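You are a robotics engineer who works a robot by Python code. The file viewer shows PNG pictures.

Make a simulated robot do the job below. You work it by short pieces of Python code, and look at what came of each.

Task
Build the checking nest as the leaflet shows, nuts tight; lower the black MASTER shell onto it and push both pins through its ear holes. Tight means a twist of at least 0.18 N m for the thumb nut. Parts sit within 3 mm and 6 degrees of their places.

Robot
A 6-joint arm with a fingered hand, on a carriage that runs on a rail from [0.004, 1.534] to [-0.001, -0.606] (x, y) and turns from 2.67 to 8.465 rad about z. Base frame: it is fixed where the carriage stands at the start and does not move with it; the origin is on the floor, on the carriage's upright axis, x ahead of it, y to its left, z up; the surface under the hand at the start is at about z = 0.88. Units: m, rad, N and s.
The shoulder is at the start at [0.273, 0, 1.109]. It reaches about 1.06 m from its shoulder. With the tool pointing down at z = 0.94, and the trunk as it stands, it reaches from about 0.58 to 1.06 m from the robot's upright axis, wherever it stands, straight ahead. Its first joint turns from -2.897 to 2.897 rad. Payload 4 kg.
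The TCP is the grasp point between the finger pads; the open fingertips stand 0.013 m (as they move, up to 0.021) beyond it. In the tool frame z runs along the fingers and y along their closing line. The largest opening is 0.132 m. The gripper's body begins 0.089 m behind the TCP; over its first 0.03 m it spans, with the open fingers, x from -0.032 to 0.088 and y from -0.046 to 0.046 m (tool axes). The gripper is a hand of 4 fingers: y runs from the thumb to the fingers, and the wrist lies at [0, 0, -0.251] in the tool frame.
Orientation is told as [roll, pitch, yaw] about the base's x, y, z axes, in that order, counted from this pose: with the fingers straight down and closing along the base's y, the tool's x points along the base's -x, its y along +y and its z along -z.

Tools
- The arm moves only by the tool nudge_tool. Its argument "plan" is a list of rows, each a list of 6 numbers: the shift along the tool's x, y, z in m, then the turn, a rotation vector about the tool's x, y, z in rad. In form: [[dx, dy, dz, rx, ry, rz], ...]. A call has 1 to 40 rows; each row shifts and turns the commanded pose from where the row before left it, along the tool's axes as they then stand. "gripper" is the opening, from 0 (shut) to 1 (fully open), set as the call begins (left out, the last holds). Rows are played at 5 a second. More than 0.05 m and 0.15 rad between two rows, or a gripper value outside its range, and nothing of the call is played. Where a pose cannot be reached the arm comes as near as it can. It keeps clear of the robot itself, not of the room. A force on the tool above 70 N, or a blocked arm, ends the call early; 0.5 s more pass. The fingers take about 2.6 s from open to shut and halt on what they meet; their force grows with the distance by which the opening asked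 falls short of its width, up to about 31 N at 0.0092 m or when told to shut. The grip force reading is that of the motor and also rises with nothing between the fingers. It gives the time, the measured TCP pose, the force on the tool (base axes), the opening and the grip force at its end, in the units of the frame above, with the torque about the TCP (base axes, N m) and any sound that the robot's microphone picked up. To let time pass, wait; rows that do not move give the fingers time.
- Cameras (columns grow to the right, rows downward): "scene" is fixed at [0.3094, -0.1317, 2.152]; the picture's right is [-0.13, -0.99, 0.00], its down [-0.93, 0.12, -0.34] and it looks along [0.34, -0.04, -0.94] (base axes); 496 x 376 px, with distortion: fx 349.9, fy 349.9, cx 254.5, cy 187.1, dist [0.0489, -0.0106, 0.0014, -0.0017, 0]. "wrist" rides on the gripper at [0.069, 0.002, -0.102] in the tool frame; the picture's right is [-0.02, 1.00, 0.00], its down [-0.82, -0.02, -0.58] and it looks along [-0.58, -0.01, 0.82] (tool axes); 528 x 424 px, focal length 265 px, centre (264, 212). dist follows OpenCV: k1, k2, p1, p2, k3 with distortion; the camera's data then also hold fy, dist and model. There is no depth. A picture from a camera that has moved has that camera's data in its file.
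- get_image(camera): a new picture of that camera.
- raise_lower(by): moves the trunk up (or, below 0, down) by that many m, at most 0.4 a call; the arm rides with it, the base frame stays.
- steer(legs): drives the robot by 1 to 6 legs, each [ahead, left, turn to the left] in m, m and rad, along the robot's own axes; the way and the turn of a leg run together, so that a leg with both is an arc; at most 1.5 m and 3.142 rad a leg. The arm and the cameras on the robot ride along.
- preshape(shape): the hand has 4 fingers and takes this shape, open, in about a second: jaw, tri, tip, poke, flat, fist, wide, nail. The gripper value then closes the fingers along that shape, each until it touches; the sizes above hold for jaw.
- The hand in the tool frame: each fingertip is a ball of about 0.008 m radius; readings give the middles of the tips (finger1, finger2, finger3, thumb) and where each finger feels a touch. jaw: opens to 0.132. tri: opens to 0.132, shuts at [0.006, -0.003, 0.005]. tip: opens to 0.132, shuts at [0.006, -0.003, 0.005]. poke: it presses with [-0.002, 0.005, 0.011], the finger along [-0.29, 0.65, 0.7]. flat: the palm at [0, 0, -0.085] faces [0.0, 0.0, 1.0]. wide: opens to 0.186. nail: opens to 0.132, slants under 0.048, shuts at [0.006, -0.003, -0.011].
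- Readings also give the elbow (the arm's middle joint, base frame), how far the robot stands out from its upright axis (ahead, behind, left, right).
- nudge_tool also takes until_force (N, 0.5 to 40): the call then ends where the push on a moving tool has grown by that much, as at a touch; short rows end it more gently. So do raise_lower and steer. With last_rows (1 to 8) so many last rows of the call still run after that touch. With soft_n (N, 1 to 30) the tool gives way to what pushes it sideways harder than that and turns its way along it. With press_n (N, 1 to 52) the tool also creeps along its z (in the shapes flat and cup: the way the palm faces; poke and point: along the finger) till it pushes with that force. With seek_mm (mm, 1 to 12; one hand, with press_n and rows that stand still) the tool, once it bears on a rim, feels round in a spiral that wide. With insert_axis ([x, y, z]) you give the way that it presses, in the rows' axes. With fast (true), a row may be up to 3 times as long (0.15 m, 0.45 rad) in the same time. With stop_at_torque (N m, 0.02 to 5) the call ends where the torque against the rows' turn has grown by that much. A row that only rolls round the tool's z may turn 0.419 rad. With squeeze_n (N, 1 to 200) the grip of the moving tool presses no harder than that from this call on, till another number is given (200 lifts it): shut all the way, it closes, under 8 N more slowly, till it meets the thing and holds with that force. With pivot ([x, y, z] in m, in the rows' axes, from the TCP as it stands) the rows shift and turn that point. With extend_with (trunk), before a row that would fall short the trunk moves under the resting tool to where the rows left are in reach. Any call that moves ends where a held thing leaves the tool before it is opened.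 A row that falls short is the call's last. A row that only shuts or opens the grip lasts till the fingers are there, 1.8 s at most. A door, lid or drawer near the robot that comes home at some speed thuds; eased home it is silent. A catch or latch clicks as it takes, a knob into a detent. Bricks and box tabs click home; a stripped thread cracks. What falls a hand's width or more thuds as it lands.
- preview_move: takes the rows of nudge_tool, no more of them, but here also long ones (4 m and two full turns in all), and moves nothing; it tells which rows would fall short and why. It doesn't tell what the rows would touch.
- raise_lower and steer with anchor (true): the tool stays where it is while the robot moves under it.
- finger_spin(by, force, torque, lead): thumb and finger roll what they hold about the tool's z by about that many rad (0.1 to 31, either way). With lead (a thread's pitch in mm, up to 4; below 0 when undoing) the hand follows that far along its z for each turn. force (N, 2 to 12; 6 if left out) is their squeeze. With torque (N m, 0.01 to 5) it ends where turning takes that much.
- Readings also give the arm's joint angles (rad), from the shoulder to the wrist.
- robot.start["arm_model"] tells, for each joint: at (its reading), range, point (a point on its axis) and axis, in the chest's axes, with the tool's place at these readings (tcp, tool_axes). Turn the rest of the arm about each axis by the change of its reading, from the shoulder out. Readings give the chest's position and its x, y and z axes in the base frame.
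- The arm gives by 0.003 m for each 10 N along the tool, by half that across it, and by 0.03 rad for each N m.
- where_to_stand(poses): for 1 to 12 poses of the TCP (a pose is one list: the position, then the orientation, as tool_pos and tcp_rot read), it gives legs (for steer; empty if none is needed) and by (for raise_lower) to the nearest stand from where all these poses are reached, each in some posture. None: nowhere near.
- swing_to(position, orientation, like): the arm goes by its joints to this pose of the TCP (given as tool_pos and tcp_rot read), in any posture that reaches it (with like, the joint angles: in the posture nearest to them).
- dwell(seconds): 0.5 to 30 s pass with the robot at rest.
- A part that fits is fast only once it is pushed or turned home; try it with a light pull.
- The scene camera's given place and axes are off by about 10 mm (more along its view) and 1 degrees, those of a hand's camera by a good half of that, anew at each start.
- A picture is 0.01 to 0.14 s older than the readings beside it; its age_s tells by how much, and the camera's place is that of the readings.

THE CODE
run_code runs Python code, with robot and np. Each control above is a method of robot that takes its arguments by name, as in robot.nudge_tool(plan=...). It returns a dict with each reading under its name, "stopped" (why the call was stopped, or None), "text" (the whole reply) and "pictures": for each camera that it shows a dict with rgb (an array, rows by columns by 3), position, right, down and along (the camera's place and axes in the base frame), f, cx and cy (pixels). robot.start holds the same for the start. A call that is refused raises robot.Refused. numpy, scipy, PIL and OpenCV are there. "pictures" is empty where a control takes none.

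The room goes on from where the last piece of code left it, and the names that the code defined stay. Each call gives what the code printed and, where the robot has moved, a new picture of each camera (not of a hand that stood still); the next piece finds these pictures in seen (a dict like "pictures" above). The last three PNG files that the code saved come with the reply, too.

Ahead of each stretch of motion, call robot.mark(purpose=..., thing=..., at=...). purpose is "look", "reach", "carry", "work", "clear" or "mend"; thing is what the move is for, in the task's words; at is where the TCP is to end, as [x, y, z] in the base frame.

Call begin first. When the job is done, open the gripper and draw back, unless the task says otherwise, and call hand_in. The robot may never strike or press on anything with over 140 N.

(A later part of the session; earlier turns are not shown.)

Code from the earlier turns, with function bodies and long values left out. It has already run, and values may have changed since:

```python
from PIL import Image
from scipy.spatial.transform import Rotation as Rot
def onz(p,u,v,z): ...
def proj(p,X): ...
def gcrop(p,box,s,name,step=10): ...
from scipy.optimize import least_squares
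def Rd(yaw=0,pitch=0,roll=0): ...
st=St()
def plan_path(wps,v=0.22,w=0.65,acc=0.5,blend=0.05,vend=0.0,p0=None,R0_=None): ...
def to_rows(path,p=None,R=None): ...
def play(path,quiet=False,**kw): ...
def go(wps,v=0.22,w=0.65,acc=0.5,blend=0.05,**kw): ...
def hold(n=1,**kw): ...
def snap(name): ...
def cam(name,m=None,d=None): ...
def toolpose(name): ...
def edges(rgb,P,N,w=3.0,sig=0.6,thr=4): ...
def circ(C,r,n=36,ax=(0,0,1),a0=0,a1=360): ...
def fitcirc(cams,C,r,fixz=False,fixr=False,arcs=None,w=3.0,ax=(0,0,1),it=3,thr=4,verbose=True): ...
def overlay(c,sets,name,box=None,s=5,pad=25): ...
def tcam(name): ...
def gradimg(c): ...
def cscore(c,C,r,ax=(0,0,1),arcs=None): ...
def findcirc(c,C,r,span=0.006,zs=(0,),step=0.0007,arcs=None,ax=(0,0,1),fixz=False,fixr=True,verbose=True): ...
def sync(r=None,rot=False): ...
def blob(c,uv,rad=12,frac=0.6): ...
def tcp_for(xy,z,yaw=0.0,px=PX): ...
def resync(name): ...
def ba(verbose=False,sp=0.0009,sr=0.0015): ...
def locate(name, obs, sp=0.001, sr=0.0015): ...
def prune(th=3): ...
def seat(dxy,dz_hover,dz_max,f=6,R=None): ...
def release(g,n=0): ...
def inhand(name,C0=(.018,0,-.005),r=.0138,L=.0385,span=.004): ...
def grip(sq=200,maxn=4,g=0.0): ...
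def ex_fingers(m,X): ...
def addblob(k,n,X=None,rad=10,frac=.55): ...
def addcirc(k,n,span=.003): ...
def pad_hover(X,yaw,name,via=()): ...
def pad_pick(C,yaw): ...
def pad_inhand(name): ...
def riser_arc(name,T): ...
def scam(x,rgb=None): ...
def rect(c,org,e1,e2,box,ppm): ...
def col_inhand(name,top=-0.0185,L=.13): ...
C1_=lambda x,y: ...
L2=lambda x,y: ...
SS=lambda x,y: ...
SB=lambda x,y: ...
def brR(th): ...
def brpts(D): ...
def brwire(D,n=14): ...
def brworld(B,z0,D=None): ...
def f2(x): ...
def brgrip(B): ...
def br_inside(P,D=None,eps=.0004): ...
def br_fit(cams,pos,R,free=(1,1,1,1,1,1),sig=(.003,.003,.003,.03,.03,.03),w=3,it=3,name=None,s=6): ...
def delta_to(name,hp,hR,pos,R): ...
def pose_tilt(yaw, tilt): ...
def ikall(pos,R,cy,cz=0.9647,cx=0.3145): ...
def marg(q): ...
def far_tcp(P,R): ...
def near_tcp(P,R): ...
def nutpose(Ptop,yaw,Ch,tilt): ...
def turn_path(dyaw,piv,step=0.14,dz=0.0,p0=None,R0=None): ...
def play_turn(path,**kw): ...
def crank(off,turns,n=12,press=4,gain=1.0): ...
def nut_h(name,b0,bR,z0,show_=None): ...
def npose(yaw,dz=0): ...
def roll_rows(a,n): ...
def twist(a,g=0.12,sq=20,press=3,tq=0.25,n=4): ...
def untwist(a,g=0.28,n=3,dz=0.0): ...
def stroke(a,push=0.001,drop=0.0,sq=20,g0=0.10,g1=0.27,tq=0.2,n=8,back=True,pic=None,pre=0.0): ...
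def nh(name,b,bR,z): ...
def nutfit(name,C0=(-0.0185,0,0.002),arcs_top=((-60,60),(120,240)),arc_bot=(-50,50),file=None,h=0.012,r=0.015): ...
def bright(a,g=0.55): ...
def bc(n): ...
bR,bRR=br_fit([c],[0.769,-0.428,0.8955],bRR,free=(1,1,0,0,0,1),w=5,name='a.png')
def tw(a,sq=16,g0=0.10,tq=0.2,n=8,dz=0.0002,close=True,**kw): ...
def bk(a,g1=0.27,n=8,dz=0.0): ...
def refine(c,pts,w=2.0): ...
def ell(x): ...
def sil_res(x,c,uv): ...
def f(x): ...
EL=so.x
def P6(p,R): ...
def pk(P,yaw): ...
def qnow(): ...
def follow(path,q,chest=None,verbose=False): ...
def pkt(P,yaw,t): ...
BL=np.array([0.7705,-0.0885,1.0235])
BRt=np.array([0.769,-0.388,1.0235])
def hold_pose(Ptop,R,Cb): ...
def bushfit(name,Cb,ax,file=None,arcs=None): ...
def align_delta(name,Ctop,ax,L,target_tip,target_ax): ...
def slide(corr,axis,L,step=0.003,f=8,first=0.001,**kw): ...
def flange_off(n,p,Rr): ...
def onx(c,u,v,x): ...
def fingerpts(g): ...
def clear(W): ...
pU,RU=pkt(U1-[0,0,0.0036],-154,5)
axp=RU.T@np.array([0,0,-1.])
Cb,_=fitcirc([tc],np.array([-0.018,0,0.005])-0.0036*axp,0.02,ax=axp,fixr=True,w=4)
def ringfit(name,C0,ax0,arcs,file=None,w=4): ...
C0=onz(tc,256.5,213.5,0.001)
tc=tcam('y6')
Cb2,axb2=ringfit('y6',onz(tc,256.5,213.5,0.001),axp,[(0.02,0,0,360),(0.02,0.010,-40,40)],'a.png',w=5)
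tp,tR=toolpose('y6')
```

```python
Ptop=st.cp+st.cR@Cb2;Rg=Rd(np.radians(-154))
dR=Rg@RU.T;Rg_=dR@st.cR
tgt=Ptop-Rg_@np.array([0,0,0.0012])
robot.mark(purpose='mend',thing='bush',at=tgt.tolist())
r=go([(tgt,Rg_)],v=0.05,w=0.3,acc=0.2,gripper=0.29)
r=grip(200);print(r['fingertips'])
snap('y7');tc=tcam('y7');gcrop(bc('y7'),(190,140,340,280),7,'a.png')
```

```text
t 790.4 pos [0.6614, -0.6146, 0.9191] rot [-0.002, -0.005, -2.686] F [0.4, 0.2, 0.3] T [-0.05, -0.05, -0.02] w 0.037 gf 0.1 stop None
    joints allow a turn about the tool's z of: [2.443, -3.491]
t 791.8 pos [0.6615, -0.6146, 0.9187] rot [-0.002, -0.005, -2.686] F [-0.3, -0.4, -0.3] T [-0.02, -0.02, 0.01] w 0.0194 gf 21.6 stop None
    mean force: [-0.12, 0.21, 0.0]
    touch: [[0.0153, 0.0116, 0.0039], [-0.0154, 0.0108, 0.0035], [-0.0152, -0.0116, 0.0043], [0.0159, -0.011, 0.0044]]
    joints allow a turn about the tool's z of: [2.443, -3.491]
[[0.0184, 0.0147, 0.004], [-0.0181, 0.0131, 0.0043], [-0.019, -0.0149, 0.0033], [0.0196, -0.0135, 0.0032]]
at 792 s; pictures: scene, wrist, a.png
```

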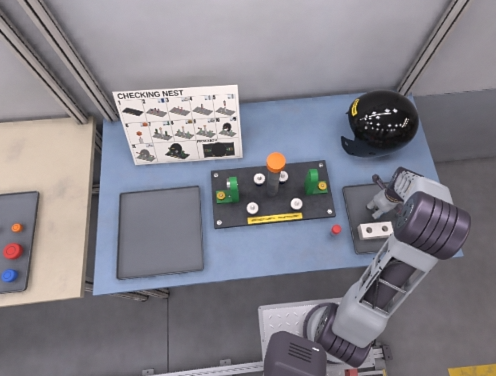

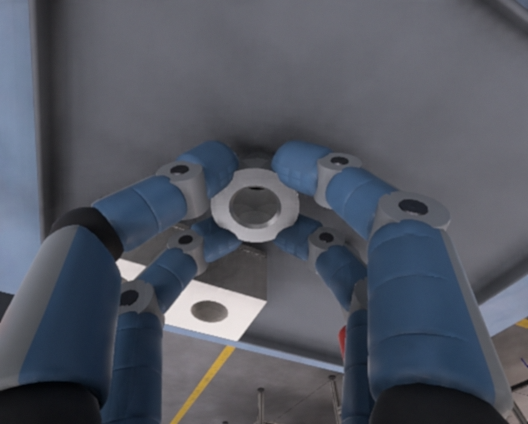

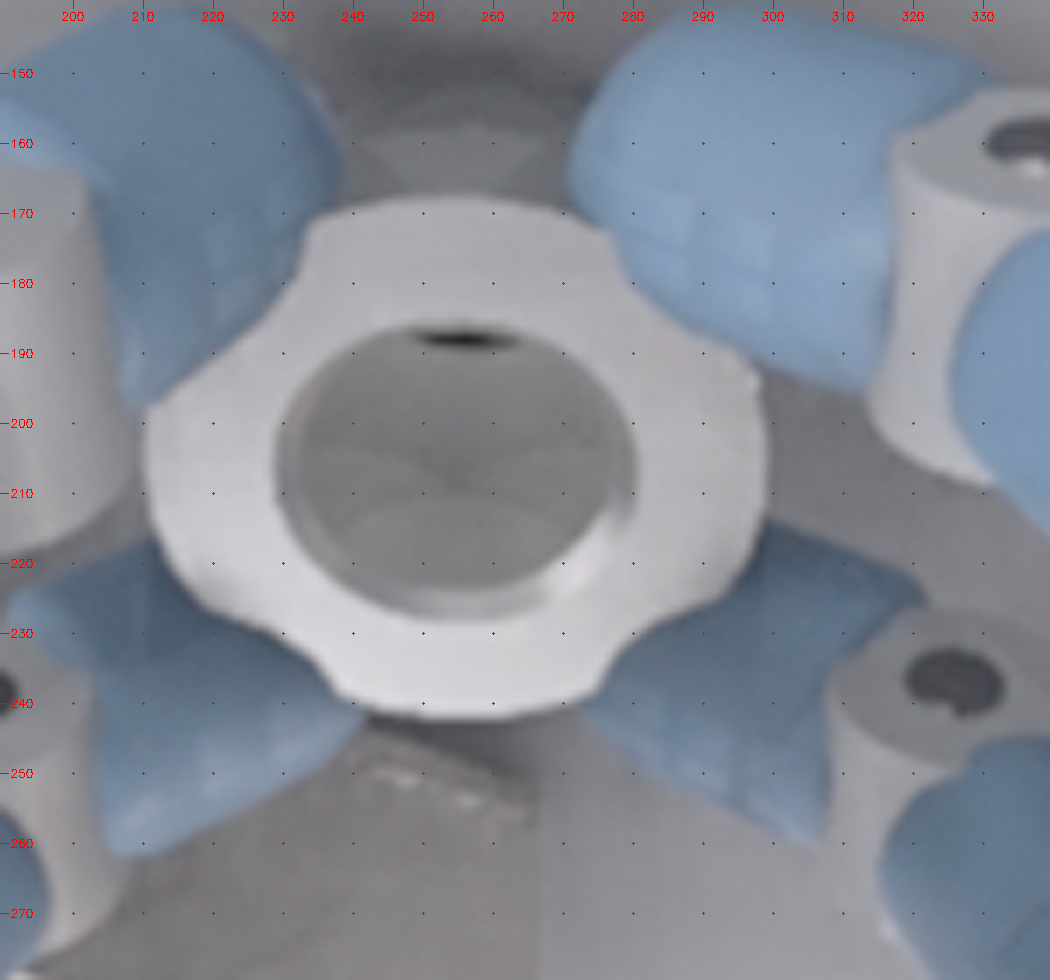

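```python
ARC4=[(0.02,0,-18,18),(0.02,0,65,112),(0.02,0,160,200),(0.02,0,248,295),(0.0118,0,0,360)]
Cb,axb=ringfit('y7',onz(tc,254.5,206,0.001),[0,0,1],ARC4,'a.png',w=3)
RH=pose_tilt(-1.5*np.pi,-np.pi/2)
pi_,Ri=hold_pose(BRt-[0,0.034+0.014,0],RH,Cb)
p0=st.cp.copy()
wps=[(p0+[0.002,0.001,0.05],st.cR),(p0+[0.012,0.015,0.11],Rd(np.radians(-175))),(np.array([0.715,-0.53,1.06]),pose_tilt(np.radians(-255),np.radians(-30))),(pi_+[-0.008,-0.025,0.012],pose_tilt(-1.5*np.pi,np.radians(-80))),(pi_,Ri)]
path=plan_path(wps,v=0.22,w=0.7);Q,info=follow(path,qnow());print(info,len(path))
def shell_d(P):
    C,a,R=ell(EL);q=(np.atleast_2d(P)-C)@R;k=np.linalg.norm(q/a,axis=1);return np.linalg.norm(q,axis=1)*(1-1/k)
body=np.array([(x,y,z) for x in(-0.035,0.088) for y in(-0.046,0.046) for z in(-0.089,-0.13)])
print('shell: body',min(shell_d(p+body@R.T).min() for p,R in path).round(3),'wrist centre',min(shell_d(p+R@[0,0,-0.251]).min() for p,R in path).round(3),'lowest body',min((p+body@R.T)[:,2].min() for p,R in path).round(3))
print(robot.preview_move(plan=to_rows(path))['text'])
```

```text
y7 [-0.      0.0001 -0.0012] [-0.0121  0.0015  0.9999] deg [-0.1 -0.7] med 0.08 80
a.png box (195, 152, 314, 256) s 8
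{'err': np.float64(0.0), 'marg': [2.24, 1.12, 0.47, 1.8, 0.15, 0.83], 'step': np.float64(0.15), 'j5min': np.float64(0.59)} 25
shell: body 0.057 wrist centre 0.089 lowest body 0.935
every row is in reach
fingertips at the last pose, as now bent (base frame): [[0.754, -0.431, 1.003], [0.755, -0.431, 1.039], [0.784, -0.431, 1.039], [0.783, -0.431, 1.001]]
at 792 s; pictures: scene, wrist, a.png
```

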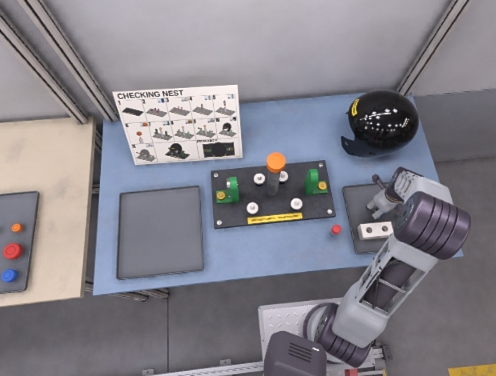

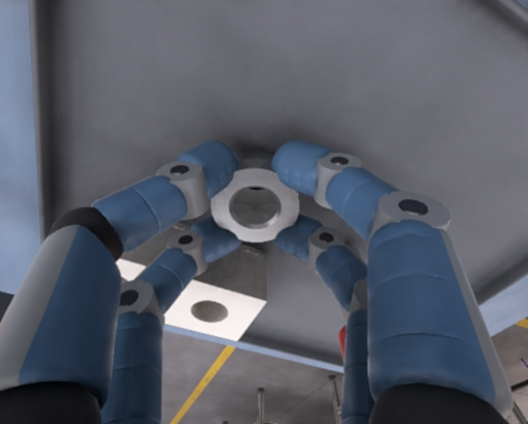

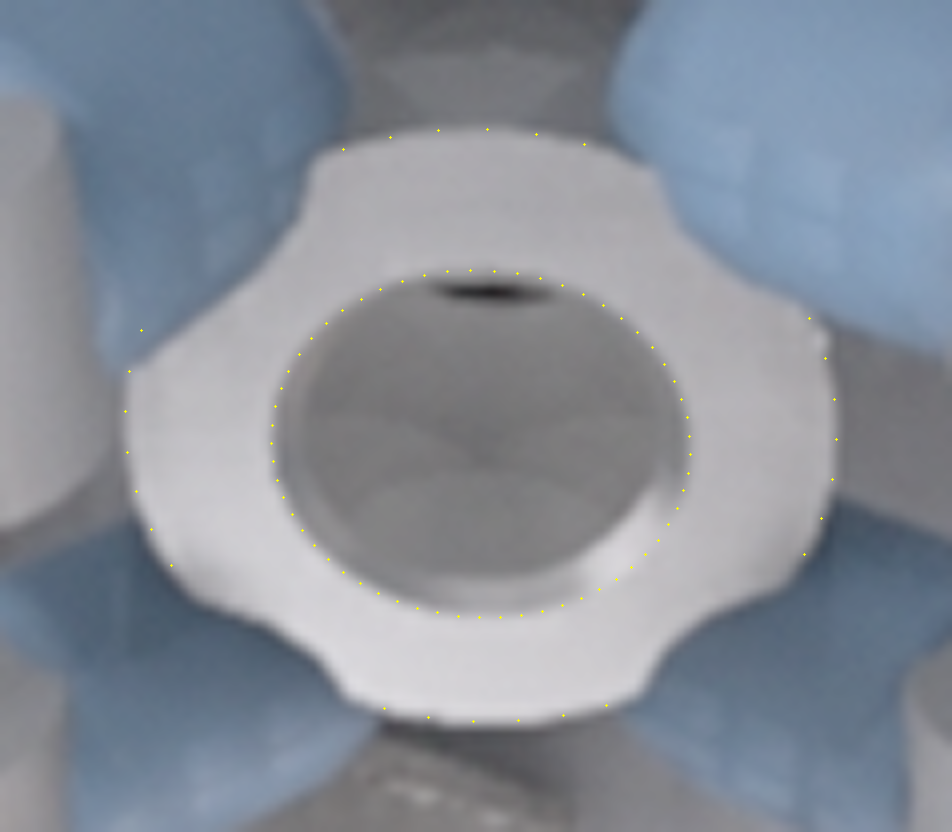

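```python
robot.mark(purpose='carry',thing='bush',at=(pi_+[0,0.038,0]).tolist())
r=play(path)
snap('y8');resync('y8');c=cam('y8')
Cb,axb=ringfit('y8',Cb,axb,ARC4,'a.png',w=3)
p,Rr=br_fit([c],bR+[0,0,0.001],bRR,free=(1,1,1,0,0,1),w=5,name='b.png',s=4)
tp,tR=toolpose('y8');bore=p+Rr@np.array([-0.040,0,0.127]);print('bore',bore,'bush top',tp+tR@Cb,'tip',tp+tR@(Cb+0.034*axb),'axis',tR@axb)
```

```text
t 797.3 pos [0.7698, -0.4346, 1.0211] rot [1.607, -1.566, -0.033] F [-0.9, -0.8, -1.3] T [0.02, 0.06, 0.02] w 0.0186 gf 30.7 stop None
    touch: [[0.0148, 0.0117, 0.0024], [-0.0153, 0.0107, 0.0039], [-0.0144, -0.011, 0.0029], [0.0174, -0.0106, 0.0029]]
    joints allow a turn about the tool's z of: [0.873, -5.061]
y8 [-0.0005 -0.0001 -0.0007] [-0.0187 -0.0114  0.9998] deg [ 0.7 -0.4] med 0.15 64
a.png box (195, 153, 313, 257) s 8
bracket [ 0.7679 -0.4277  0.8962] [-0.     -0.     -1.5965] n 41 med 0.12
b.png box (178, 0, 325, 187) s 4
bore [ 0.769  -0.3877  1.0232] bush top [ 0.7701 -0.4369  1.0216] tip [ 0.7705 -0.4029  1.0222] axis [0.0107 0.9998 0.0181]
at 797 s; pictures: scene, wrist, a.png, b.png
```

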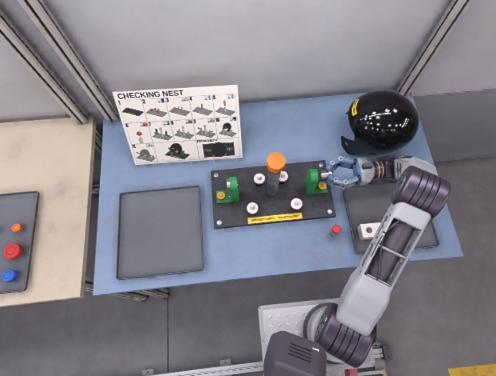

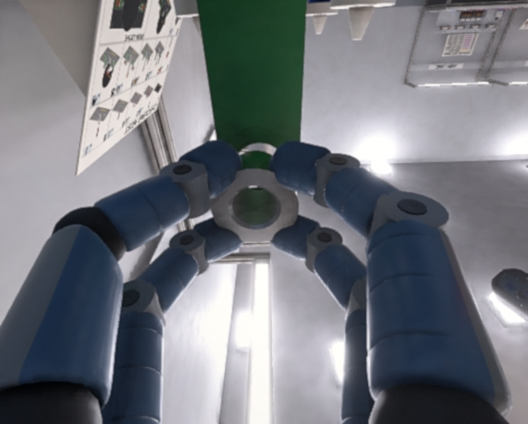

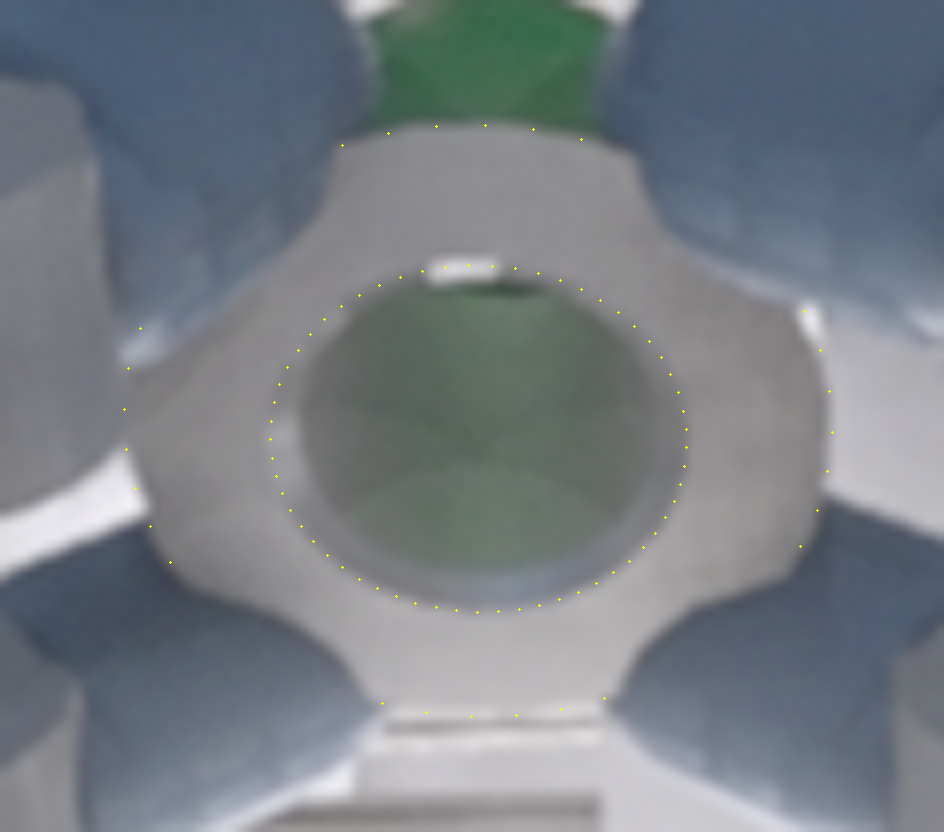

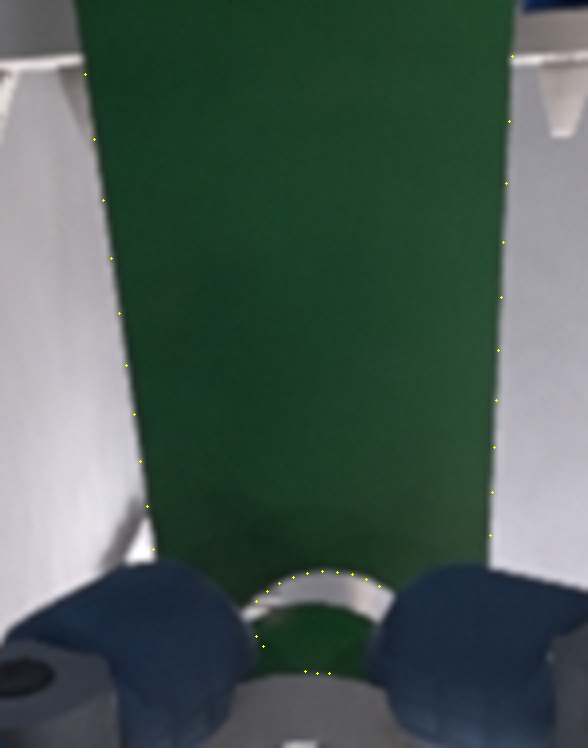

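```python
p,Rr=br_fit([c],p,bRR,free=(1,1,1,0,0,0),w=3);bore=p+Rr@np.array([-0.040,0,0.127]);print(bore)
tax=Rr@np.array([-1.,0,0]);tip=tp+tR@(Cb+0.034*np.array([-0.01,-0.004,1]));d=bore-[0,0,0.0003]-tip;gap=d@tax;corr=d-gap*tax;print(corr,gap)
robot.mark(purpose='work',thing='bush',at=(st.cp+(gap+0.024)*tax).tolist())
y0=st.last['tool_pos'][1]
p0=st.cp+corr
path=[(st.cp+corr*0.6+tax*0.004,st.cR),(p0+tax*0.008,st.cR)]+[(p0+tax*(0.008+0.003*k),st.cR) for k in range(1,13)]
r=play(path,until_force=8)
print('went',r['tool_pos'][1]-y0)
snap('y9');c=cam('y9')
Cb,axb=ringfit('y9',Cb,axb,ARC4,'a.png',w=3)
p,Rr=br_fit([c],p,Rr,free=(1,1,0,0,0,0),w=4)
tp,tR=toolpose('y9');bore=p+Rr@np.array([-0.040,0,0.127]);print('bore',bore,'bush top',tp+tR@Cb)
s_=scam(st.sx,robot.get_image(camera='scene')['pictures']['scene']['rgb']);gcrop(s_,(295,150,355,200),14,'b.png')
```

```text
bracket [ 0.7689 -0.4278  0.8962] [-0.     -0.     -1.5752] n 41 med 0.12
[ 0.7691 -0.3878  1.0232]
[-0.0013  0.      0.001 ] 0.015149926230100802
t 800.2 pos [0.7689, -0.4028, 1.0233] rot [1.72, -1.568, -0.148] F [1.9, -0.2, 1.3] T [-0.02, -0.05, -0.03] w 0.0186 gf 31.1 stop stopped in row 12: the force on the tool changed by as much as was asked; the commanded pose now lies on the row's line, as far along as the tool got
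    touch: [[0.0152, 0.0124, 0.0029], [-0.0152, 0.0115, 0.0028], [-0.0152, -0.0117, 0.0027], [0.0157, -0.0109, 0.003]]
    joints allow a turn about the tool's z of: [0.873, -4.887]
    stopped in row 12: the force on the tool changed by as much as was asked; the commanded pose now lies on the row's line, as far along as the tool got
went 0.031799999999999995
y9 [-0.0002  0.     -0.0012] [-0.0211 -0.0087  0.9997] deg [-0.2 -0.1] med 0.11 70
a.png box (195, 153, 313, 257) s 8
bracket [ 0.7697 -0.4282  0.8962] [-0.      0.     -1.5752] n 24 med 0.07
bore [ 0.7698 -0.3882  1.0232] bush top [ 0.7691 -0.4051  1.0222]
at 800 s; pictures: scene, wrist, a.png, b.png
```

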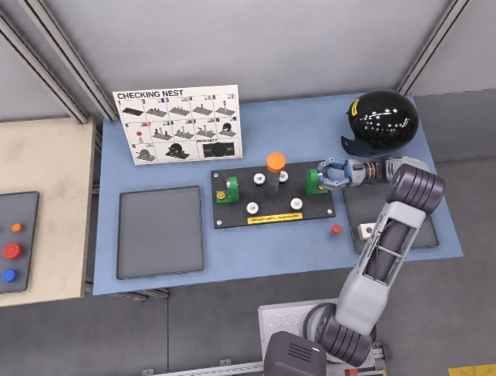

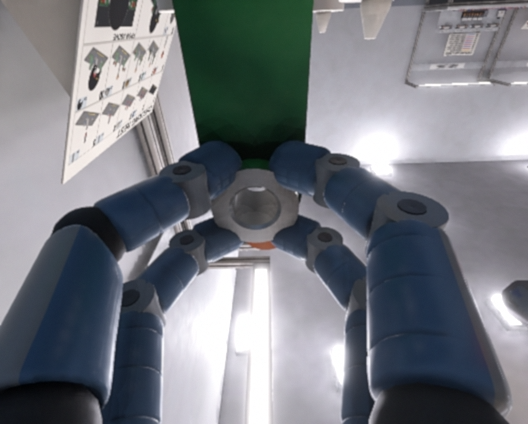

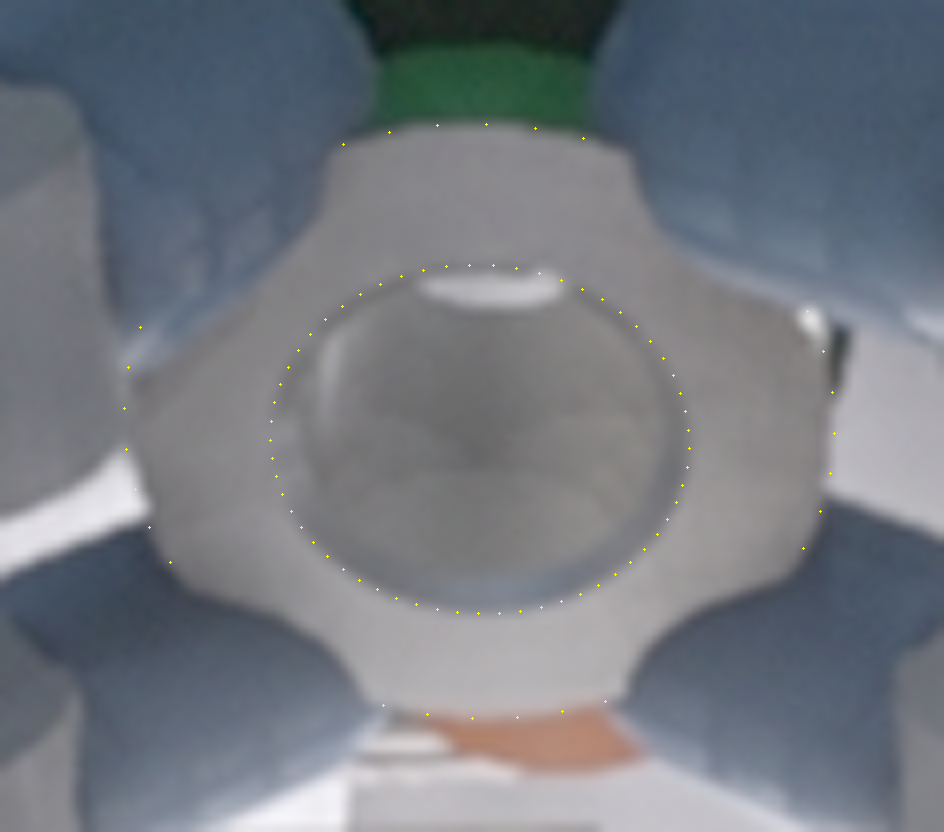

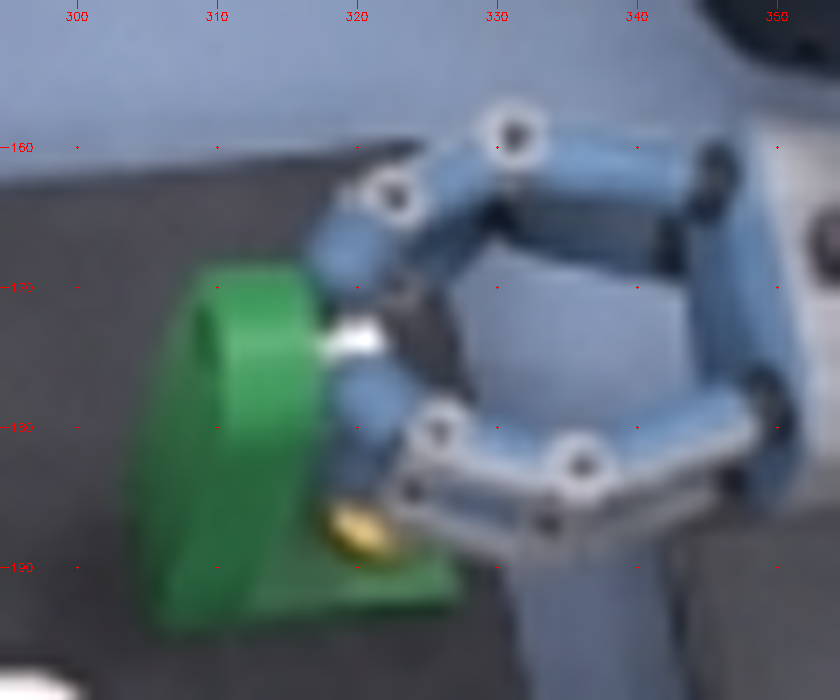

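```python
p0=st.cp.copy()
r=play([(p0,st.cR)]+[(p0-tax*d,st.cR) for d in(0.005,0.012,0.018)],gripper=0.26)
snap('y10')
hold(1,gripper=0.0,squeeze_n=10,quiet=True)
y0=st.last['tool_pos'][1]
r=slide([0,0,-0.0008],tax,0.030,step=0.002,f=33,first=0.003)
print('went',r['tool_pos'][1]-y0,r['fingertips'])
snap('y11')
for n in('y10','y11'):
    c=cam(n);pp,RR=br_fit([c],p,Rr,free=(1,1,0,0,0,0),w=4);b_=pp+RR@np.array([-0.040,0,0.127]);o=RR[:,0]
    tp,tR=toolpose(n);print('tcp off face',(tp-b_)@o)
    Cx,_=fitcirc([c],b_+(0.017 if n=='y10' else 0.0105)*o,0.02,ax=o,fixr=True,w=4);print(n,'flange face off bracket',RR.T@(Cx-b_))
    overlay(bc(n),[circ(Cx,0.02,40,o)],'a.png' if n=='y10' else 'c.png',box=(190,120,340,260),s=6)
s_=scam(st.sx,robot.get_image(camera='scene')['pictures']['scene']['rgb']);gcrop(s_,(295,150,355,200),14,'b.png')
```

```text
t 803.1 pos [0.7693, -0.4223, 1.0221] rot [1.551, -1.565, 0.018] F [-0.5, -0.5, 0.2] T [-0.01, 0.02, 0.03] w 0.0339 gf 0.1 stop None
    joints allow a turn about the tool's z of: [0.873, -4.887]
t 808.2 pos [0.77, -0.4108, 1.0283] rot [-0.198, -1.567, 1.76] F [0.6, -6.7, 4.4] T [-0.04, -0.02, -0.01] w 0.0014 gf 9.7 stop stopped in row 14: the force on the tool changed by as much as was asked; the commanded pose now lies on the row's line, as far along as the tool got
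    joints allow a turn about the tool's z of: [0.873, -4.887]
    stopped in row 14: the force on the tool changed by as much as was asked; the commanded pose now lies on the row's line, as far along as the tool got
went 0.01090000000000002 [[0.0177, 0.006, 0.0041], [-0.0187, 0.0038, 0.0034], [-0.0175, -0.0074, 0.0041], [0.0179, -0.0043, 0.0032]]
bracket [ 0.7695 -0.4272  0.8962] [ 0.     -0.     -1.5752] n 26 med 0.08
tcp off face 0.03524855341722353
circle [ 0.7685 -0.4056  1.0229] dia 0.04 med 0.27 n 31
y10 flange face off bracket [ 0.0184 -0.0011 -0.0003]
a.png box (190, 120, 340, 260) s 6
bracket [ 0.7696 -0.4276  0.8962] [-0.     -0.     -1.5752] n 24 med 0.07
tcp off face 0.02441320999872956
circle [ 0.7706 -0.3953  1.0244] dia 0.04 med 0.32 n 18
y11 flange face off bracket [0.0078 0.0009 0.0012]
c.png box (190, 120, 340, 260) s 6
at 808 s; pictures: scene, wrist, a.png, c.png, b.png
```

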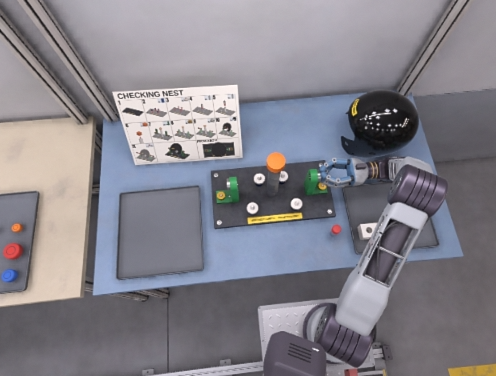

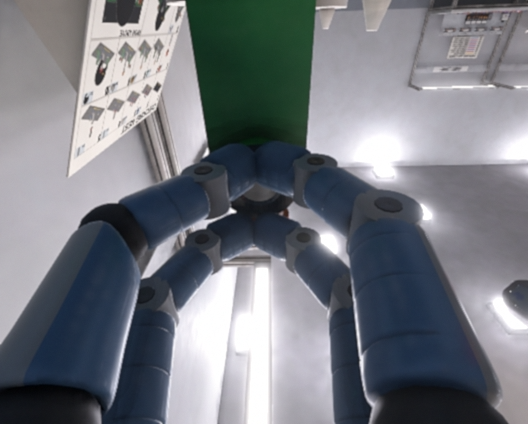

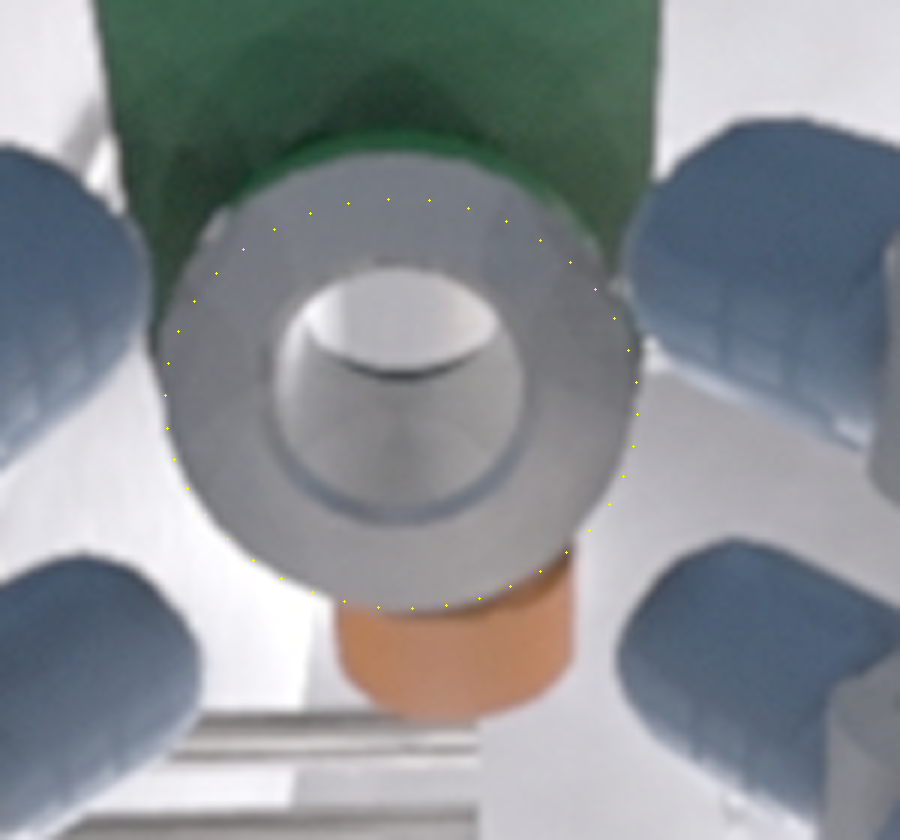

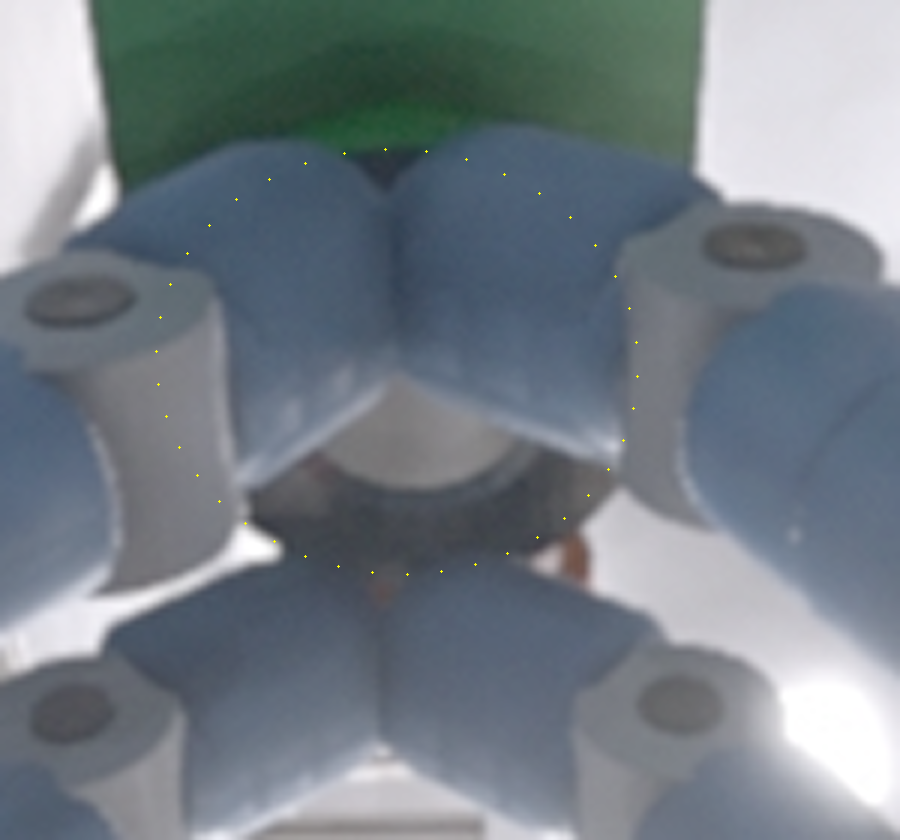

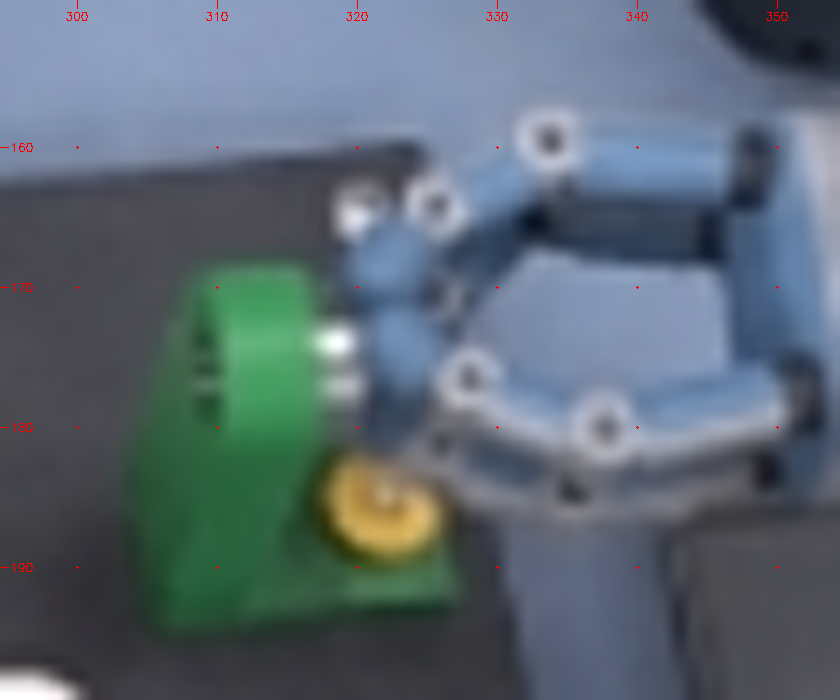

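```python
robot.mark(purpose='clear',thing='bush',at=(st.cp-0.025*tax).tolist())
st.cp=np.array(st.last['tool_pos'])
r=play([(st.cp-tax*d,st.cR) for d in(0.008,0.018,0.025)],gripper=0.35)
snap('y12');n='y12'
c=cam(n);pp,RR=br_fit([c],p,Rr,free=(1,1,0,0,0,0),w=4);b_=pp+RR@np.array([-0.040,0,0.127]);o=RR[:,0]
tp,tR=toolpose(n)
Cx,ax_=ringfit(n,tR.T@(b_+0.0103*o-tp),tR.T@(-o),[(0.02,0,0,360),(0.0118,0,0,360)],'a.png',w=3)
print('flange face off bracket',RR.T@(tp+tR@Cx-b_),'axis',tR@ax_)
```

```text
t 809.2 pos [0.7686, -0.4332, 1.0251] rot [0.007, -1.568, 1.555] F [-0.9, -0.2, 0.2] T [0.0, 0.01, 0.01] w 0.045 gf 0.0 stop None
    joints allow a turn about the tool's z of: [0.873, -4.887]
bracket [ 0.7697 -0.4264  0.8962] [-0.     -0.     -1.5752] n 30 med 0.06
y12 [0.0021 0.0003 0.0354] [-0.0801  0.1175  0.9898] deg [-6.5 -4.4] med 0.22 76
a.png box (207, 116, 307, 214) s 8
flange face off bracket [ 0.0123  0.0002 -0.0006] axis [-0.1089  0.9911  0.0767]
at 809 s; pictures: scene, wrist, a.png
```

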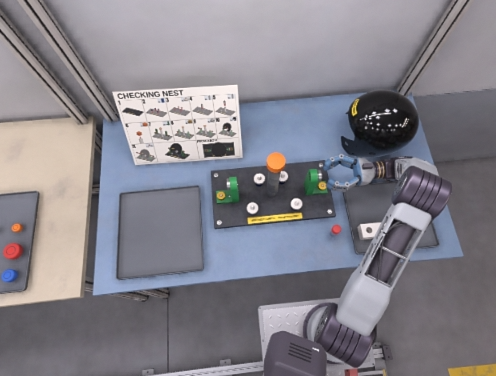

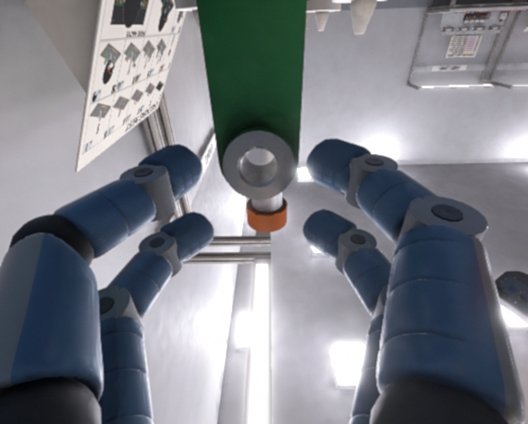

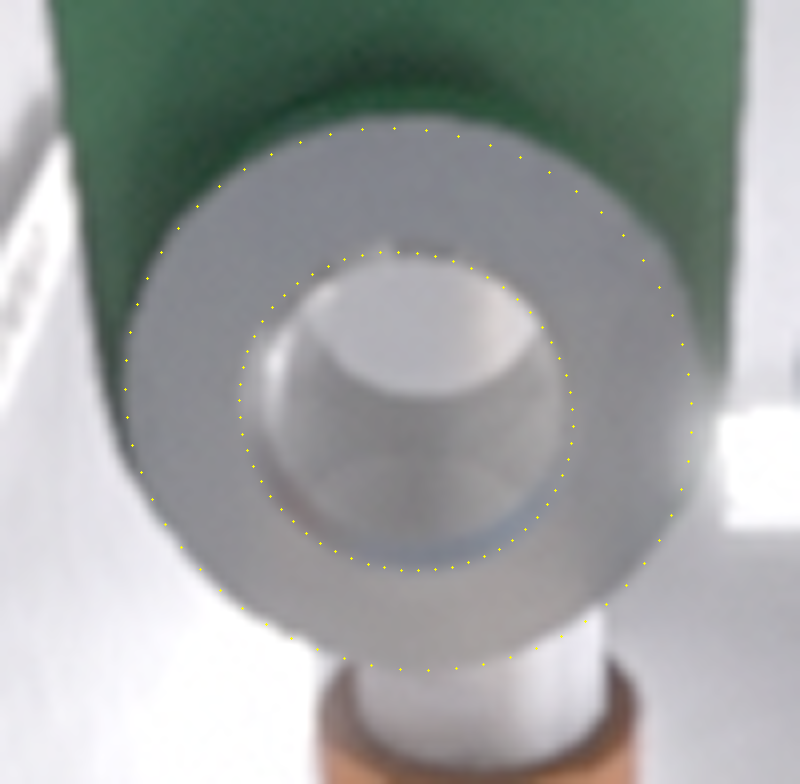

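```python
for n,f_,off_ in(('y12','a.png',0.010),('y10','b.png',0.017)):
    c=cam(n);pp,RR=br_fit([c],p,Rr,free=(1,1,0,0,0,0),w=4);b_=pp+RR@np.array([-0.040,0,0.127]);o=RR[:,0];tp,tR=toolpose(n)
    Cx,ax_=ringfit(n,tR.T@(b_+off_*o-tp),tR.T@(-o),[(0.02,0,110,250),(0.0118,0,130,230),(0.0102,0.034,130,230),(0.02,0.010,-25,25)],None,w=3)
    print(n,'flange face off bracket',RR.T@(tp+tR@Cx-b_),'axis',tR@ax_)
    b2=b_-[0,0,0.0005]
    overlay(bc(n),[circ(b2+off_*o,0.02,50,o),circ(b2+(off_-0.01)*o,0.02,50,o),circ(b2+off_*o,0.0118,30,o),circ(b2+(off_-0.034)*o,0.0102,30,o)],f_,s=8,pad=12)
s_=scam(st.sx,robot.get_image(camera='scene')['pictures']['scene']['rgb'])
ims=[overlay(s_,[circ(b+0.010*o_,0.02,24,o_),circ(b,0.02,24,o_)],None,box=bx,s=14) for b,o_,bx in((BL,np.array([0,1.,0]),(212,168,247,203)),(BRt,np.array([0,-1.,0]),(298,158,333,193)))]
Image.fromarray(np.concatenate(ims,1)).save('c.png')
```

```text
bracket [ 0.7697 -0.4264  0.8962] [-0.     -0.     -1.5752] n 30 med 0.06
y12 [0.0007 0.0008 0.038 ] [-0.0971  0.0131  0.9952] deg [-0.5 -5.4] med 0.1 45
y12 flange face off bracket [ 0.0098 -0.0003  0.0008] axis [-0.0044  0.9956  0.0935]
a.png box (210, 113, 304, 208) s 8
bracket [ 0.7695 -0.4272  0.8962] [ 0.     -0.     -1.5752] n 26 med 0.08
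y10 [-0.0016 -0.0002  0.0205] [-0.1918  0.0014  0.9814] deg [ -0.4 -11. ] med 0.21 51
y10 flange face off bracket [ 0.0148 -0.0006  0.0002] axis [-0.0013  0.9816  0.1907]
b.png box (203, 131, 305, 231) s 8
at 809 s; pictures: a.png, b.png, c.png
```

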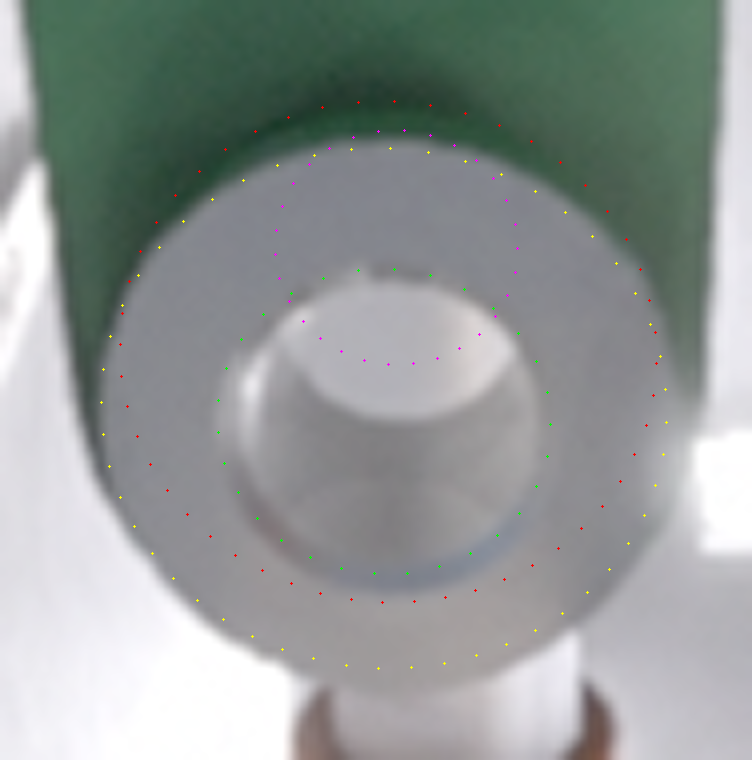

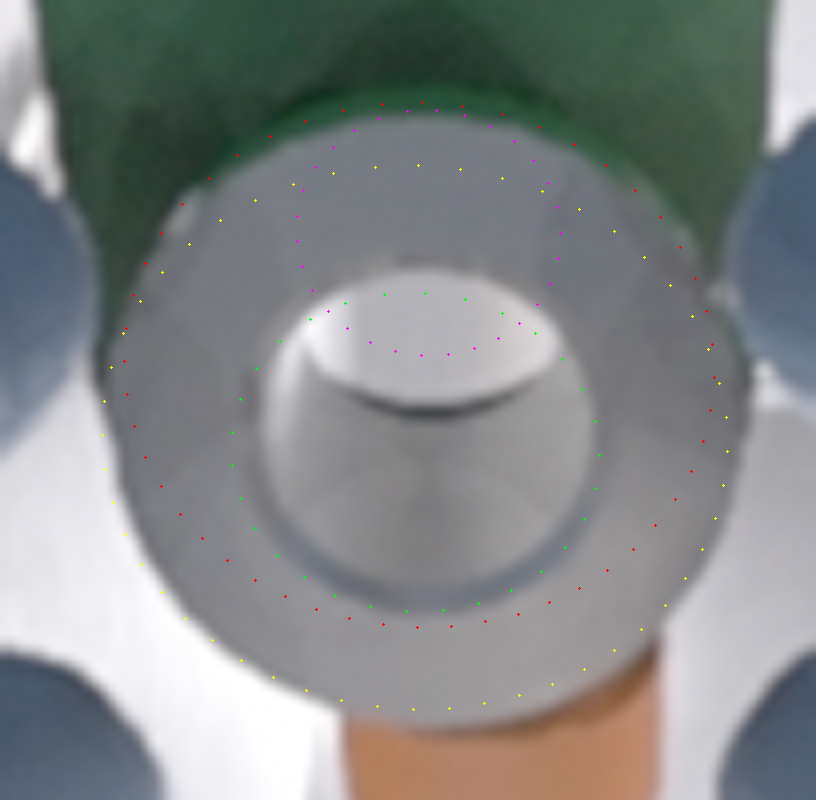

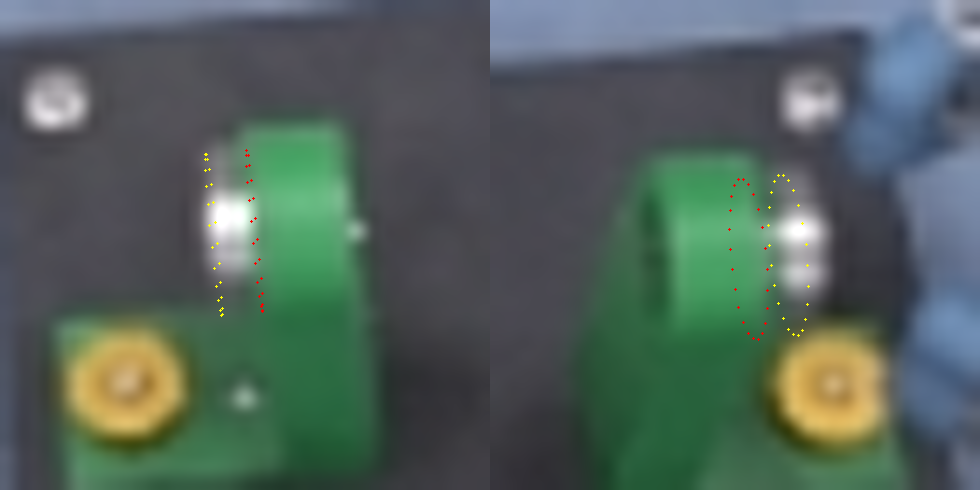

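```python
resync('y12');tp,tR=toolpose('y12');c=cam('y12');pp,RR=br_fit([c],p,Rr,free=(1,1,0,0,0,0),w=4);b_=pp+RR@np.array([-0.040,0,0.127])
want=b_-[0,0,0.0005]-0.036*tax-tR@np.array([0.018,0,0]);d=want-tp;print(d)
robot.mark(purpose='mend',thing='bush',at=(want+0.012*tax).tolist())
r=go([(st.cp+d,st.cR)],v=0.06,acc=0.2,gripper=0.115)
y0=r['tool_pos'][1]
r=slide([0,0,0],tax,0.020,step=0.002,f=22,first=0.003)
print('went',r['tool_pos'][1]-y0,r['fingertips'])
snap('y13')
s1=scam(st.sx,robot.get_image(camera='scene')['pictures']['scene']['rgb'])
st.cp=np.array(st.last['tool_pos'])
robot.mark(purpose='clear',thing='bush',at=(st.cp-0.03*tax).tolist())
r=play([(st.cp-tax*d,st.cR) for d in(0.006,0.016,0.026,0.03)])
snap('y14');n='y14'
c=cam(n);pp,RR=br_fit([c],p,Rr,free=(1,1,0,0,0,0),w=4);b_=pp+RR@np.array([-0.040,0,0.127]);o=RR[:,0];b2=b_-[0,0,0.0005];off_=0.010
overlay(bc(n),[circ(b2+off_*o,0.02,50,o),circ(b2+(off_-0.01)*o,0.02,50,o),circ(b2+off_*o,0.0118,30,o),circ(b2+(off_-0.034)*o,0.0102,30,o)],'a.png',s=8,pad=12)
s2=scam(st.sx,robot.get_image(camera='scene')['pictures']['scene']['rgb'])
ims=[overlay(s_,[circ(BRt+0.010*o,0.02,24,o),circ(BRt,0.02,24,o)],None,box=(298,158,333,193),s=14) for s_ in(s1,s2)]
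Image.fromarray(np.concatenate(ims,1)).save('c.png')
```

```text
bracket [ 0.7697 -0.4264  0.8962] [-0.     -0.     -1.5752] n 30 med 0.06
[-0.0002  0.0118  0.0158]
t 810.5 pos [0.7692, -0.4224, 1.0425] rot [-0.119, -1.569, 1.683] F [0.6, -0.7, 0.1] T [0.0, 0.03, 0.01] w 0.0161 gf 0.0 stop None
    joints allow a turn about the tool's z of: [0.873, -5.061]
t 813.0 pos [0.7708, -0.4116, 1.0431] rot [-0.194, -1.558, 1.746] F [0.5, -19.1, 0.8] T [-0.32, 0.02, -0.16] w 0.0158 gf 0.0 stop None
    touch: [[0.0162, 0.0147, 0.0139], -, -, [0.0173, -0.0164, 0.0141]]
    joints allow a turn about the tool's z of: [0.873, -4.887]
went 0.010799999999999976 [[0.0172, 0.0148, 0.0059], [-0.0181, 0.0151, 0.0047], [-0.0187, -0.015, 0.0054], [0.018, -0.0147, 0.0051]]
t 814.2 pos [0.7693, -0.433, 1.0418] rot [-0.199, -1.57, 1.762] F [-0.3, -0.2, -0.4] T [-0.01, -0.01, -0.01] w 0.0153 gf 0.0 stop None
    joints allow a turn about the tool's z of: [0.873, -5.061]
bracket [ 0.7693 -0.4263  0.8962] [ 0.      0.     -1.5752] n 24 med 0.05
a.png box (206, 80, 306, 183) s 8
at 814 s; pictures: scene, wrist, a.png, c.png
```

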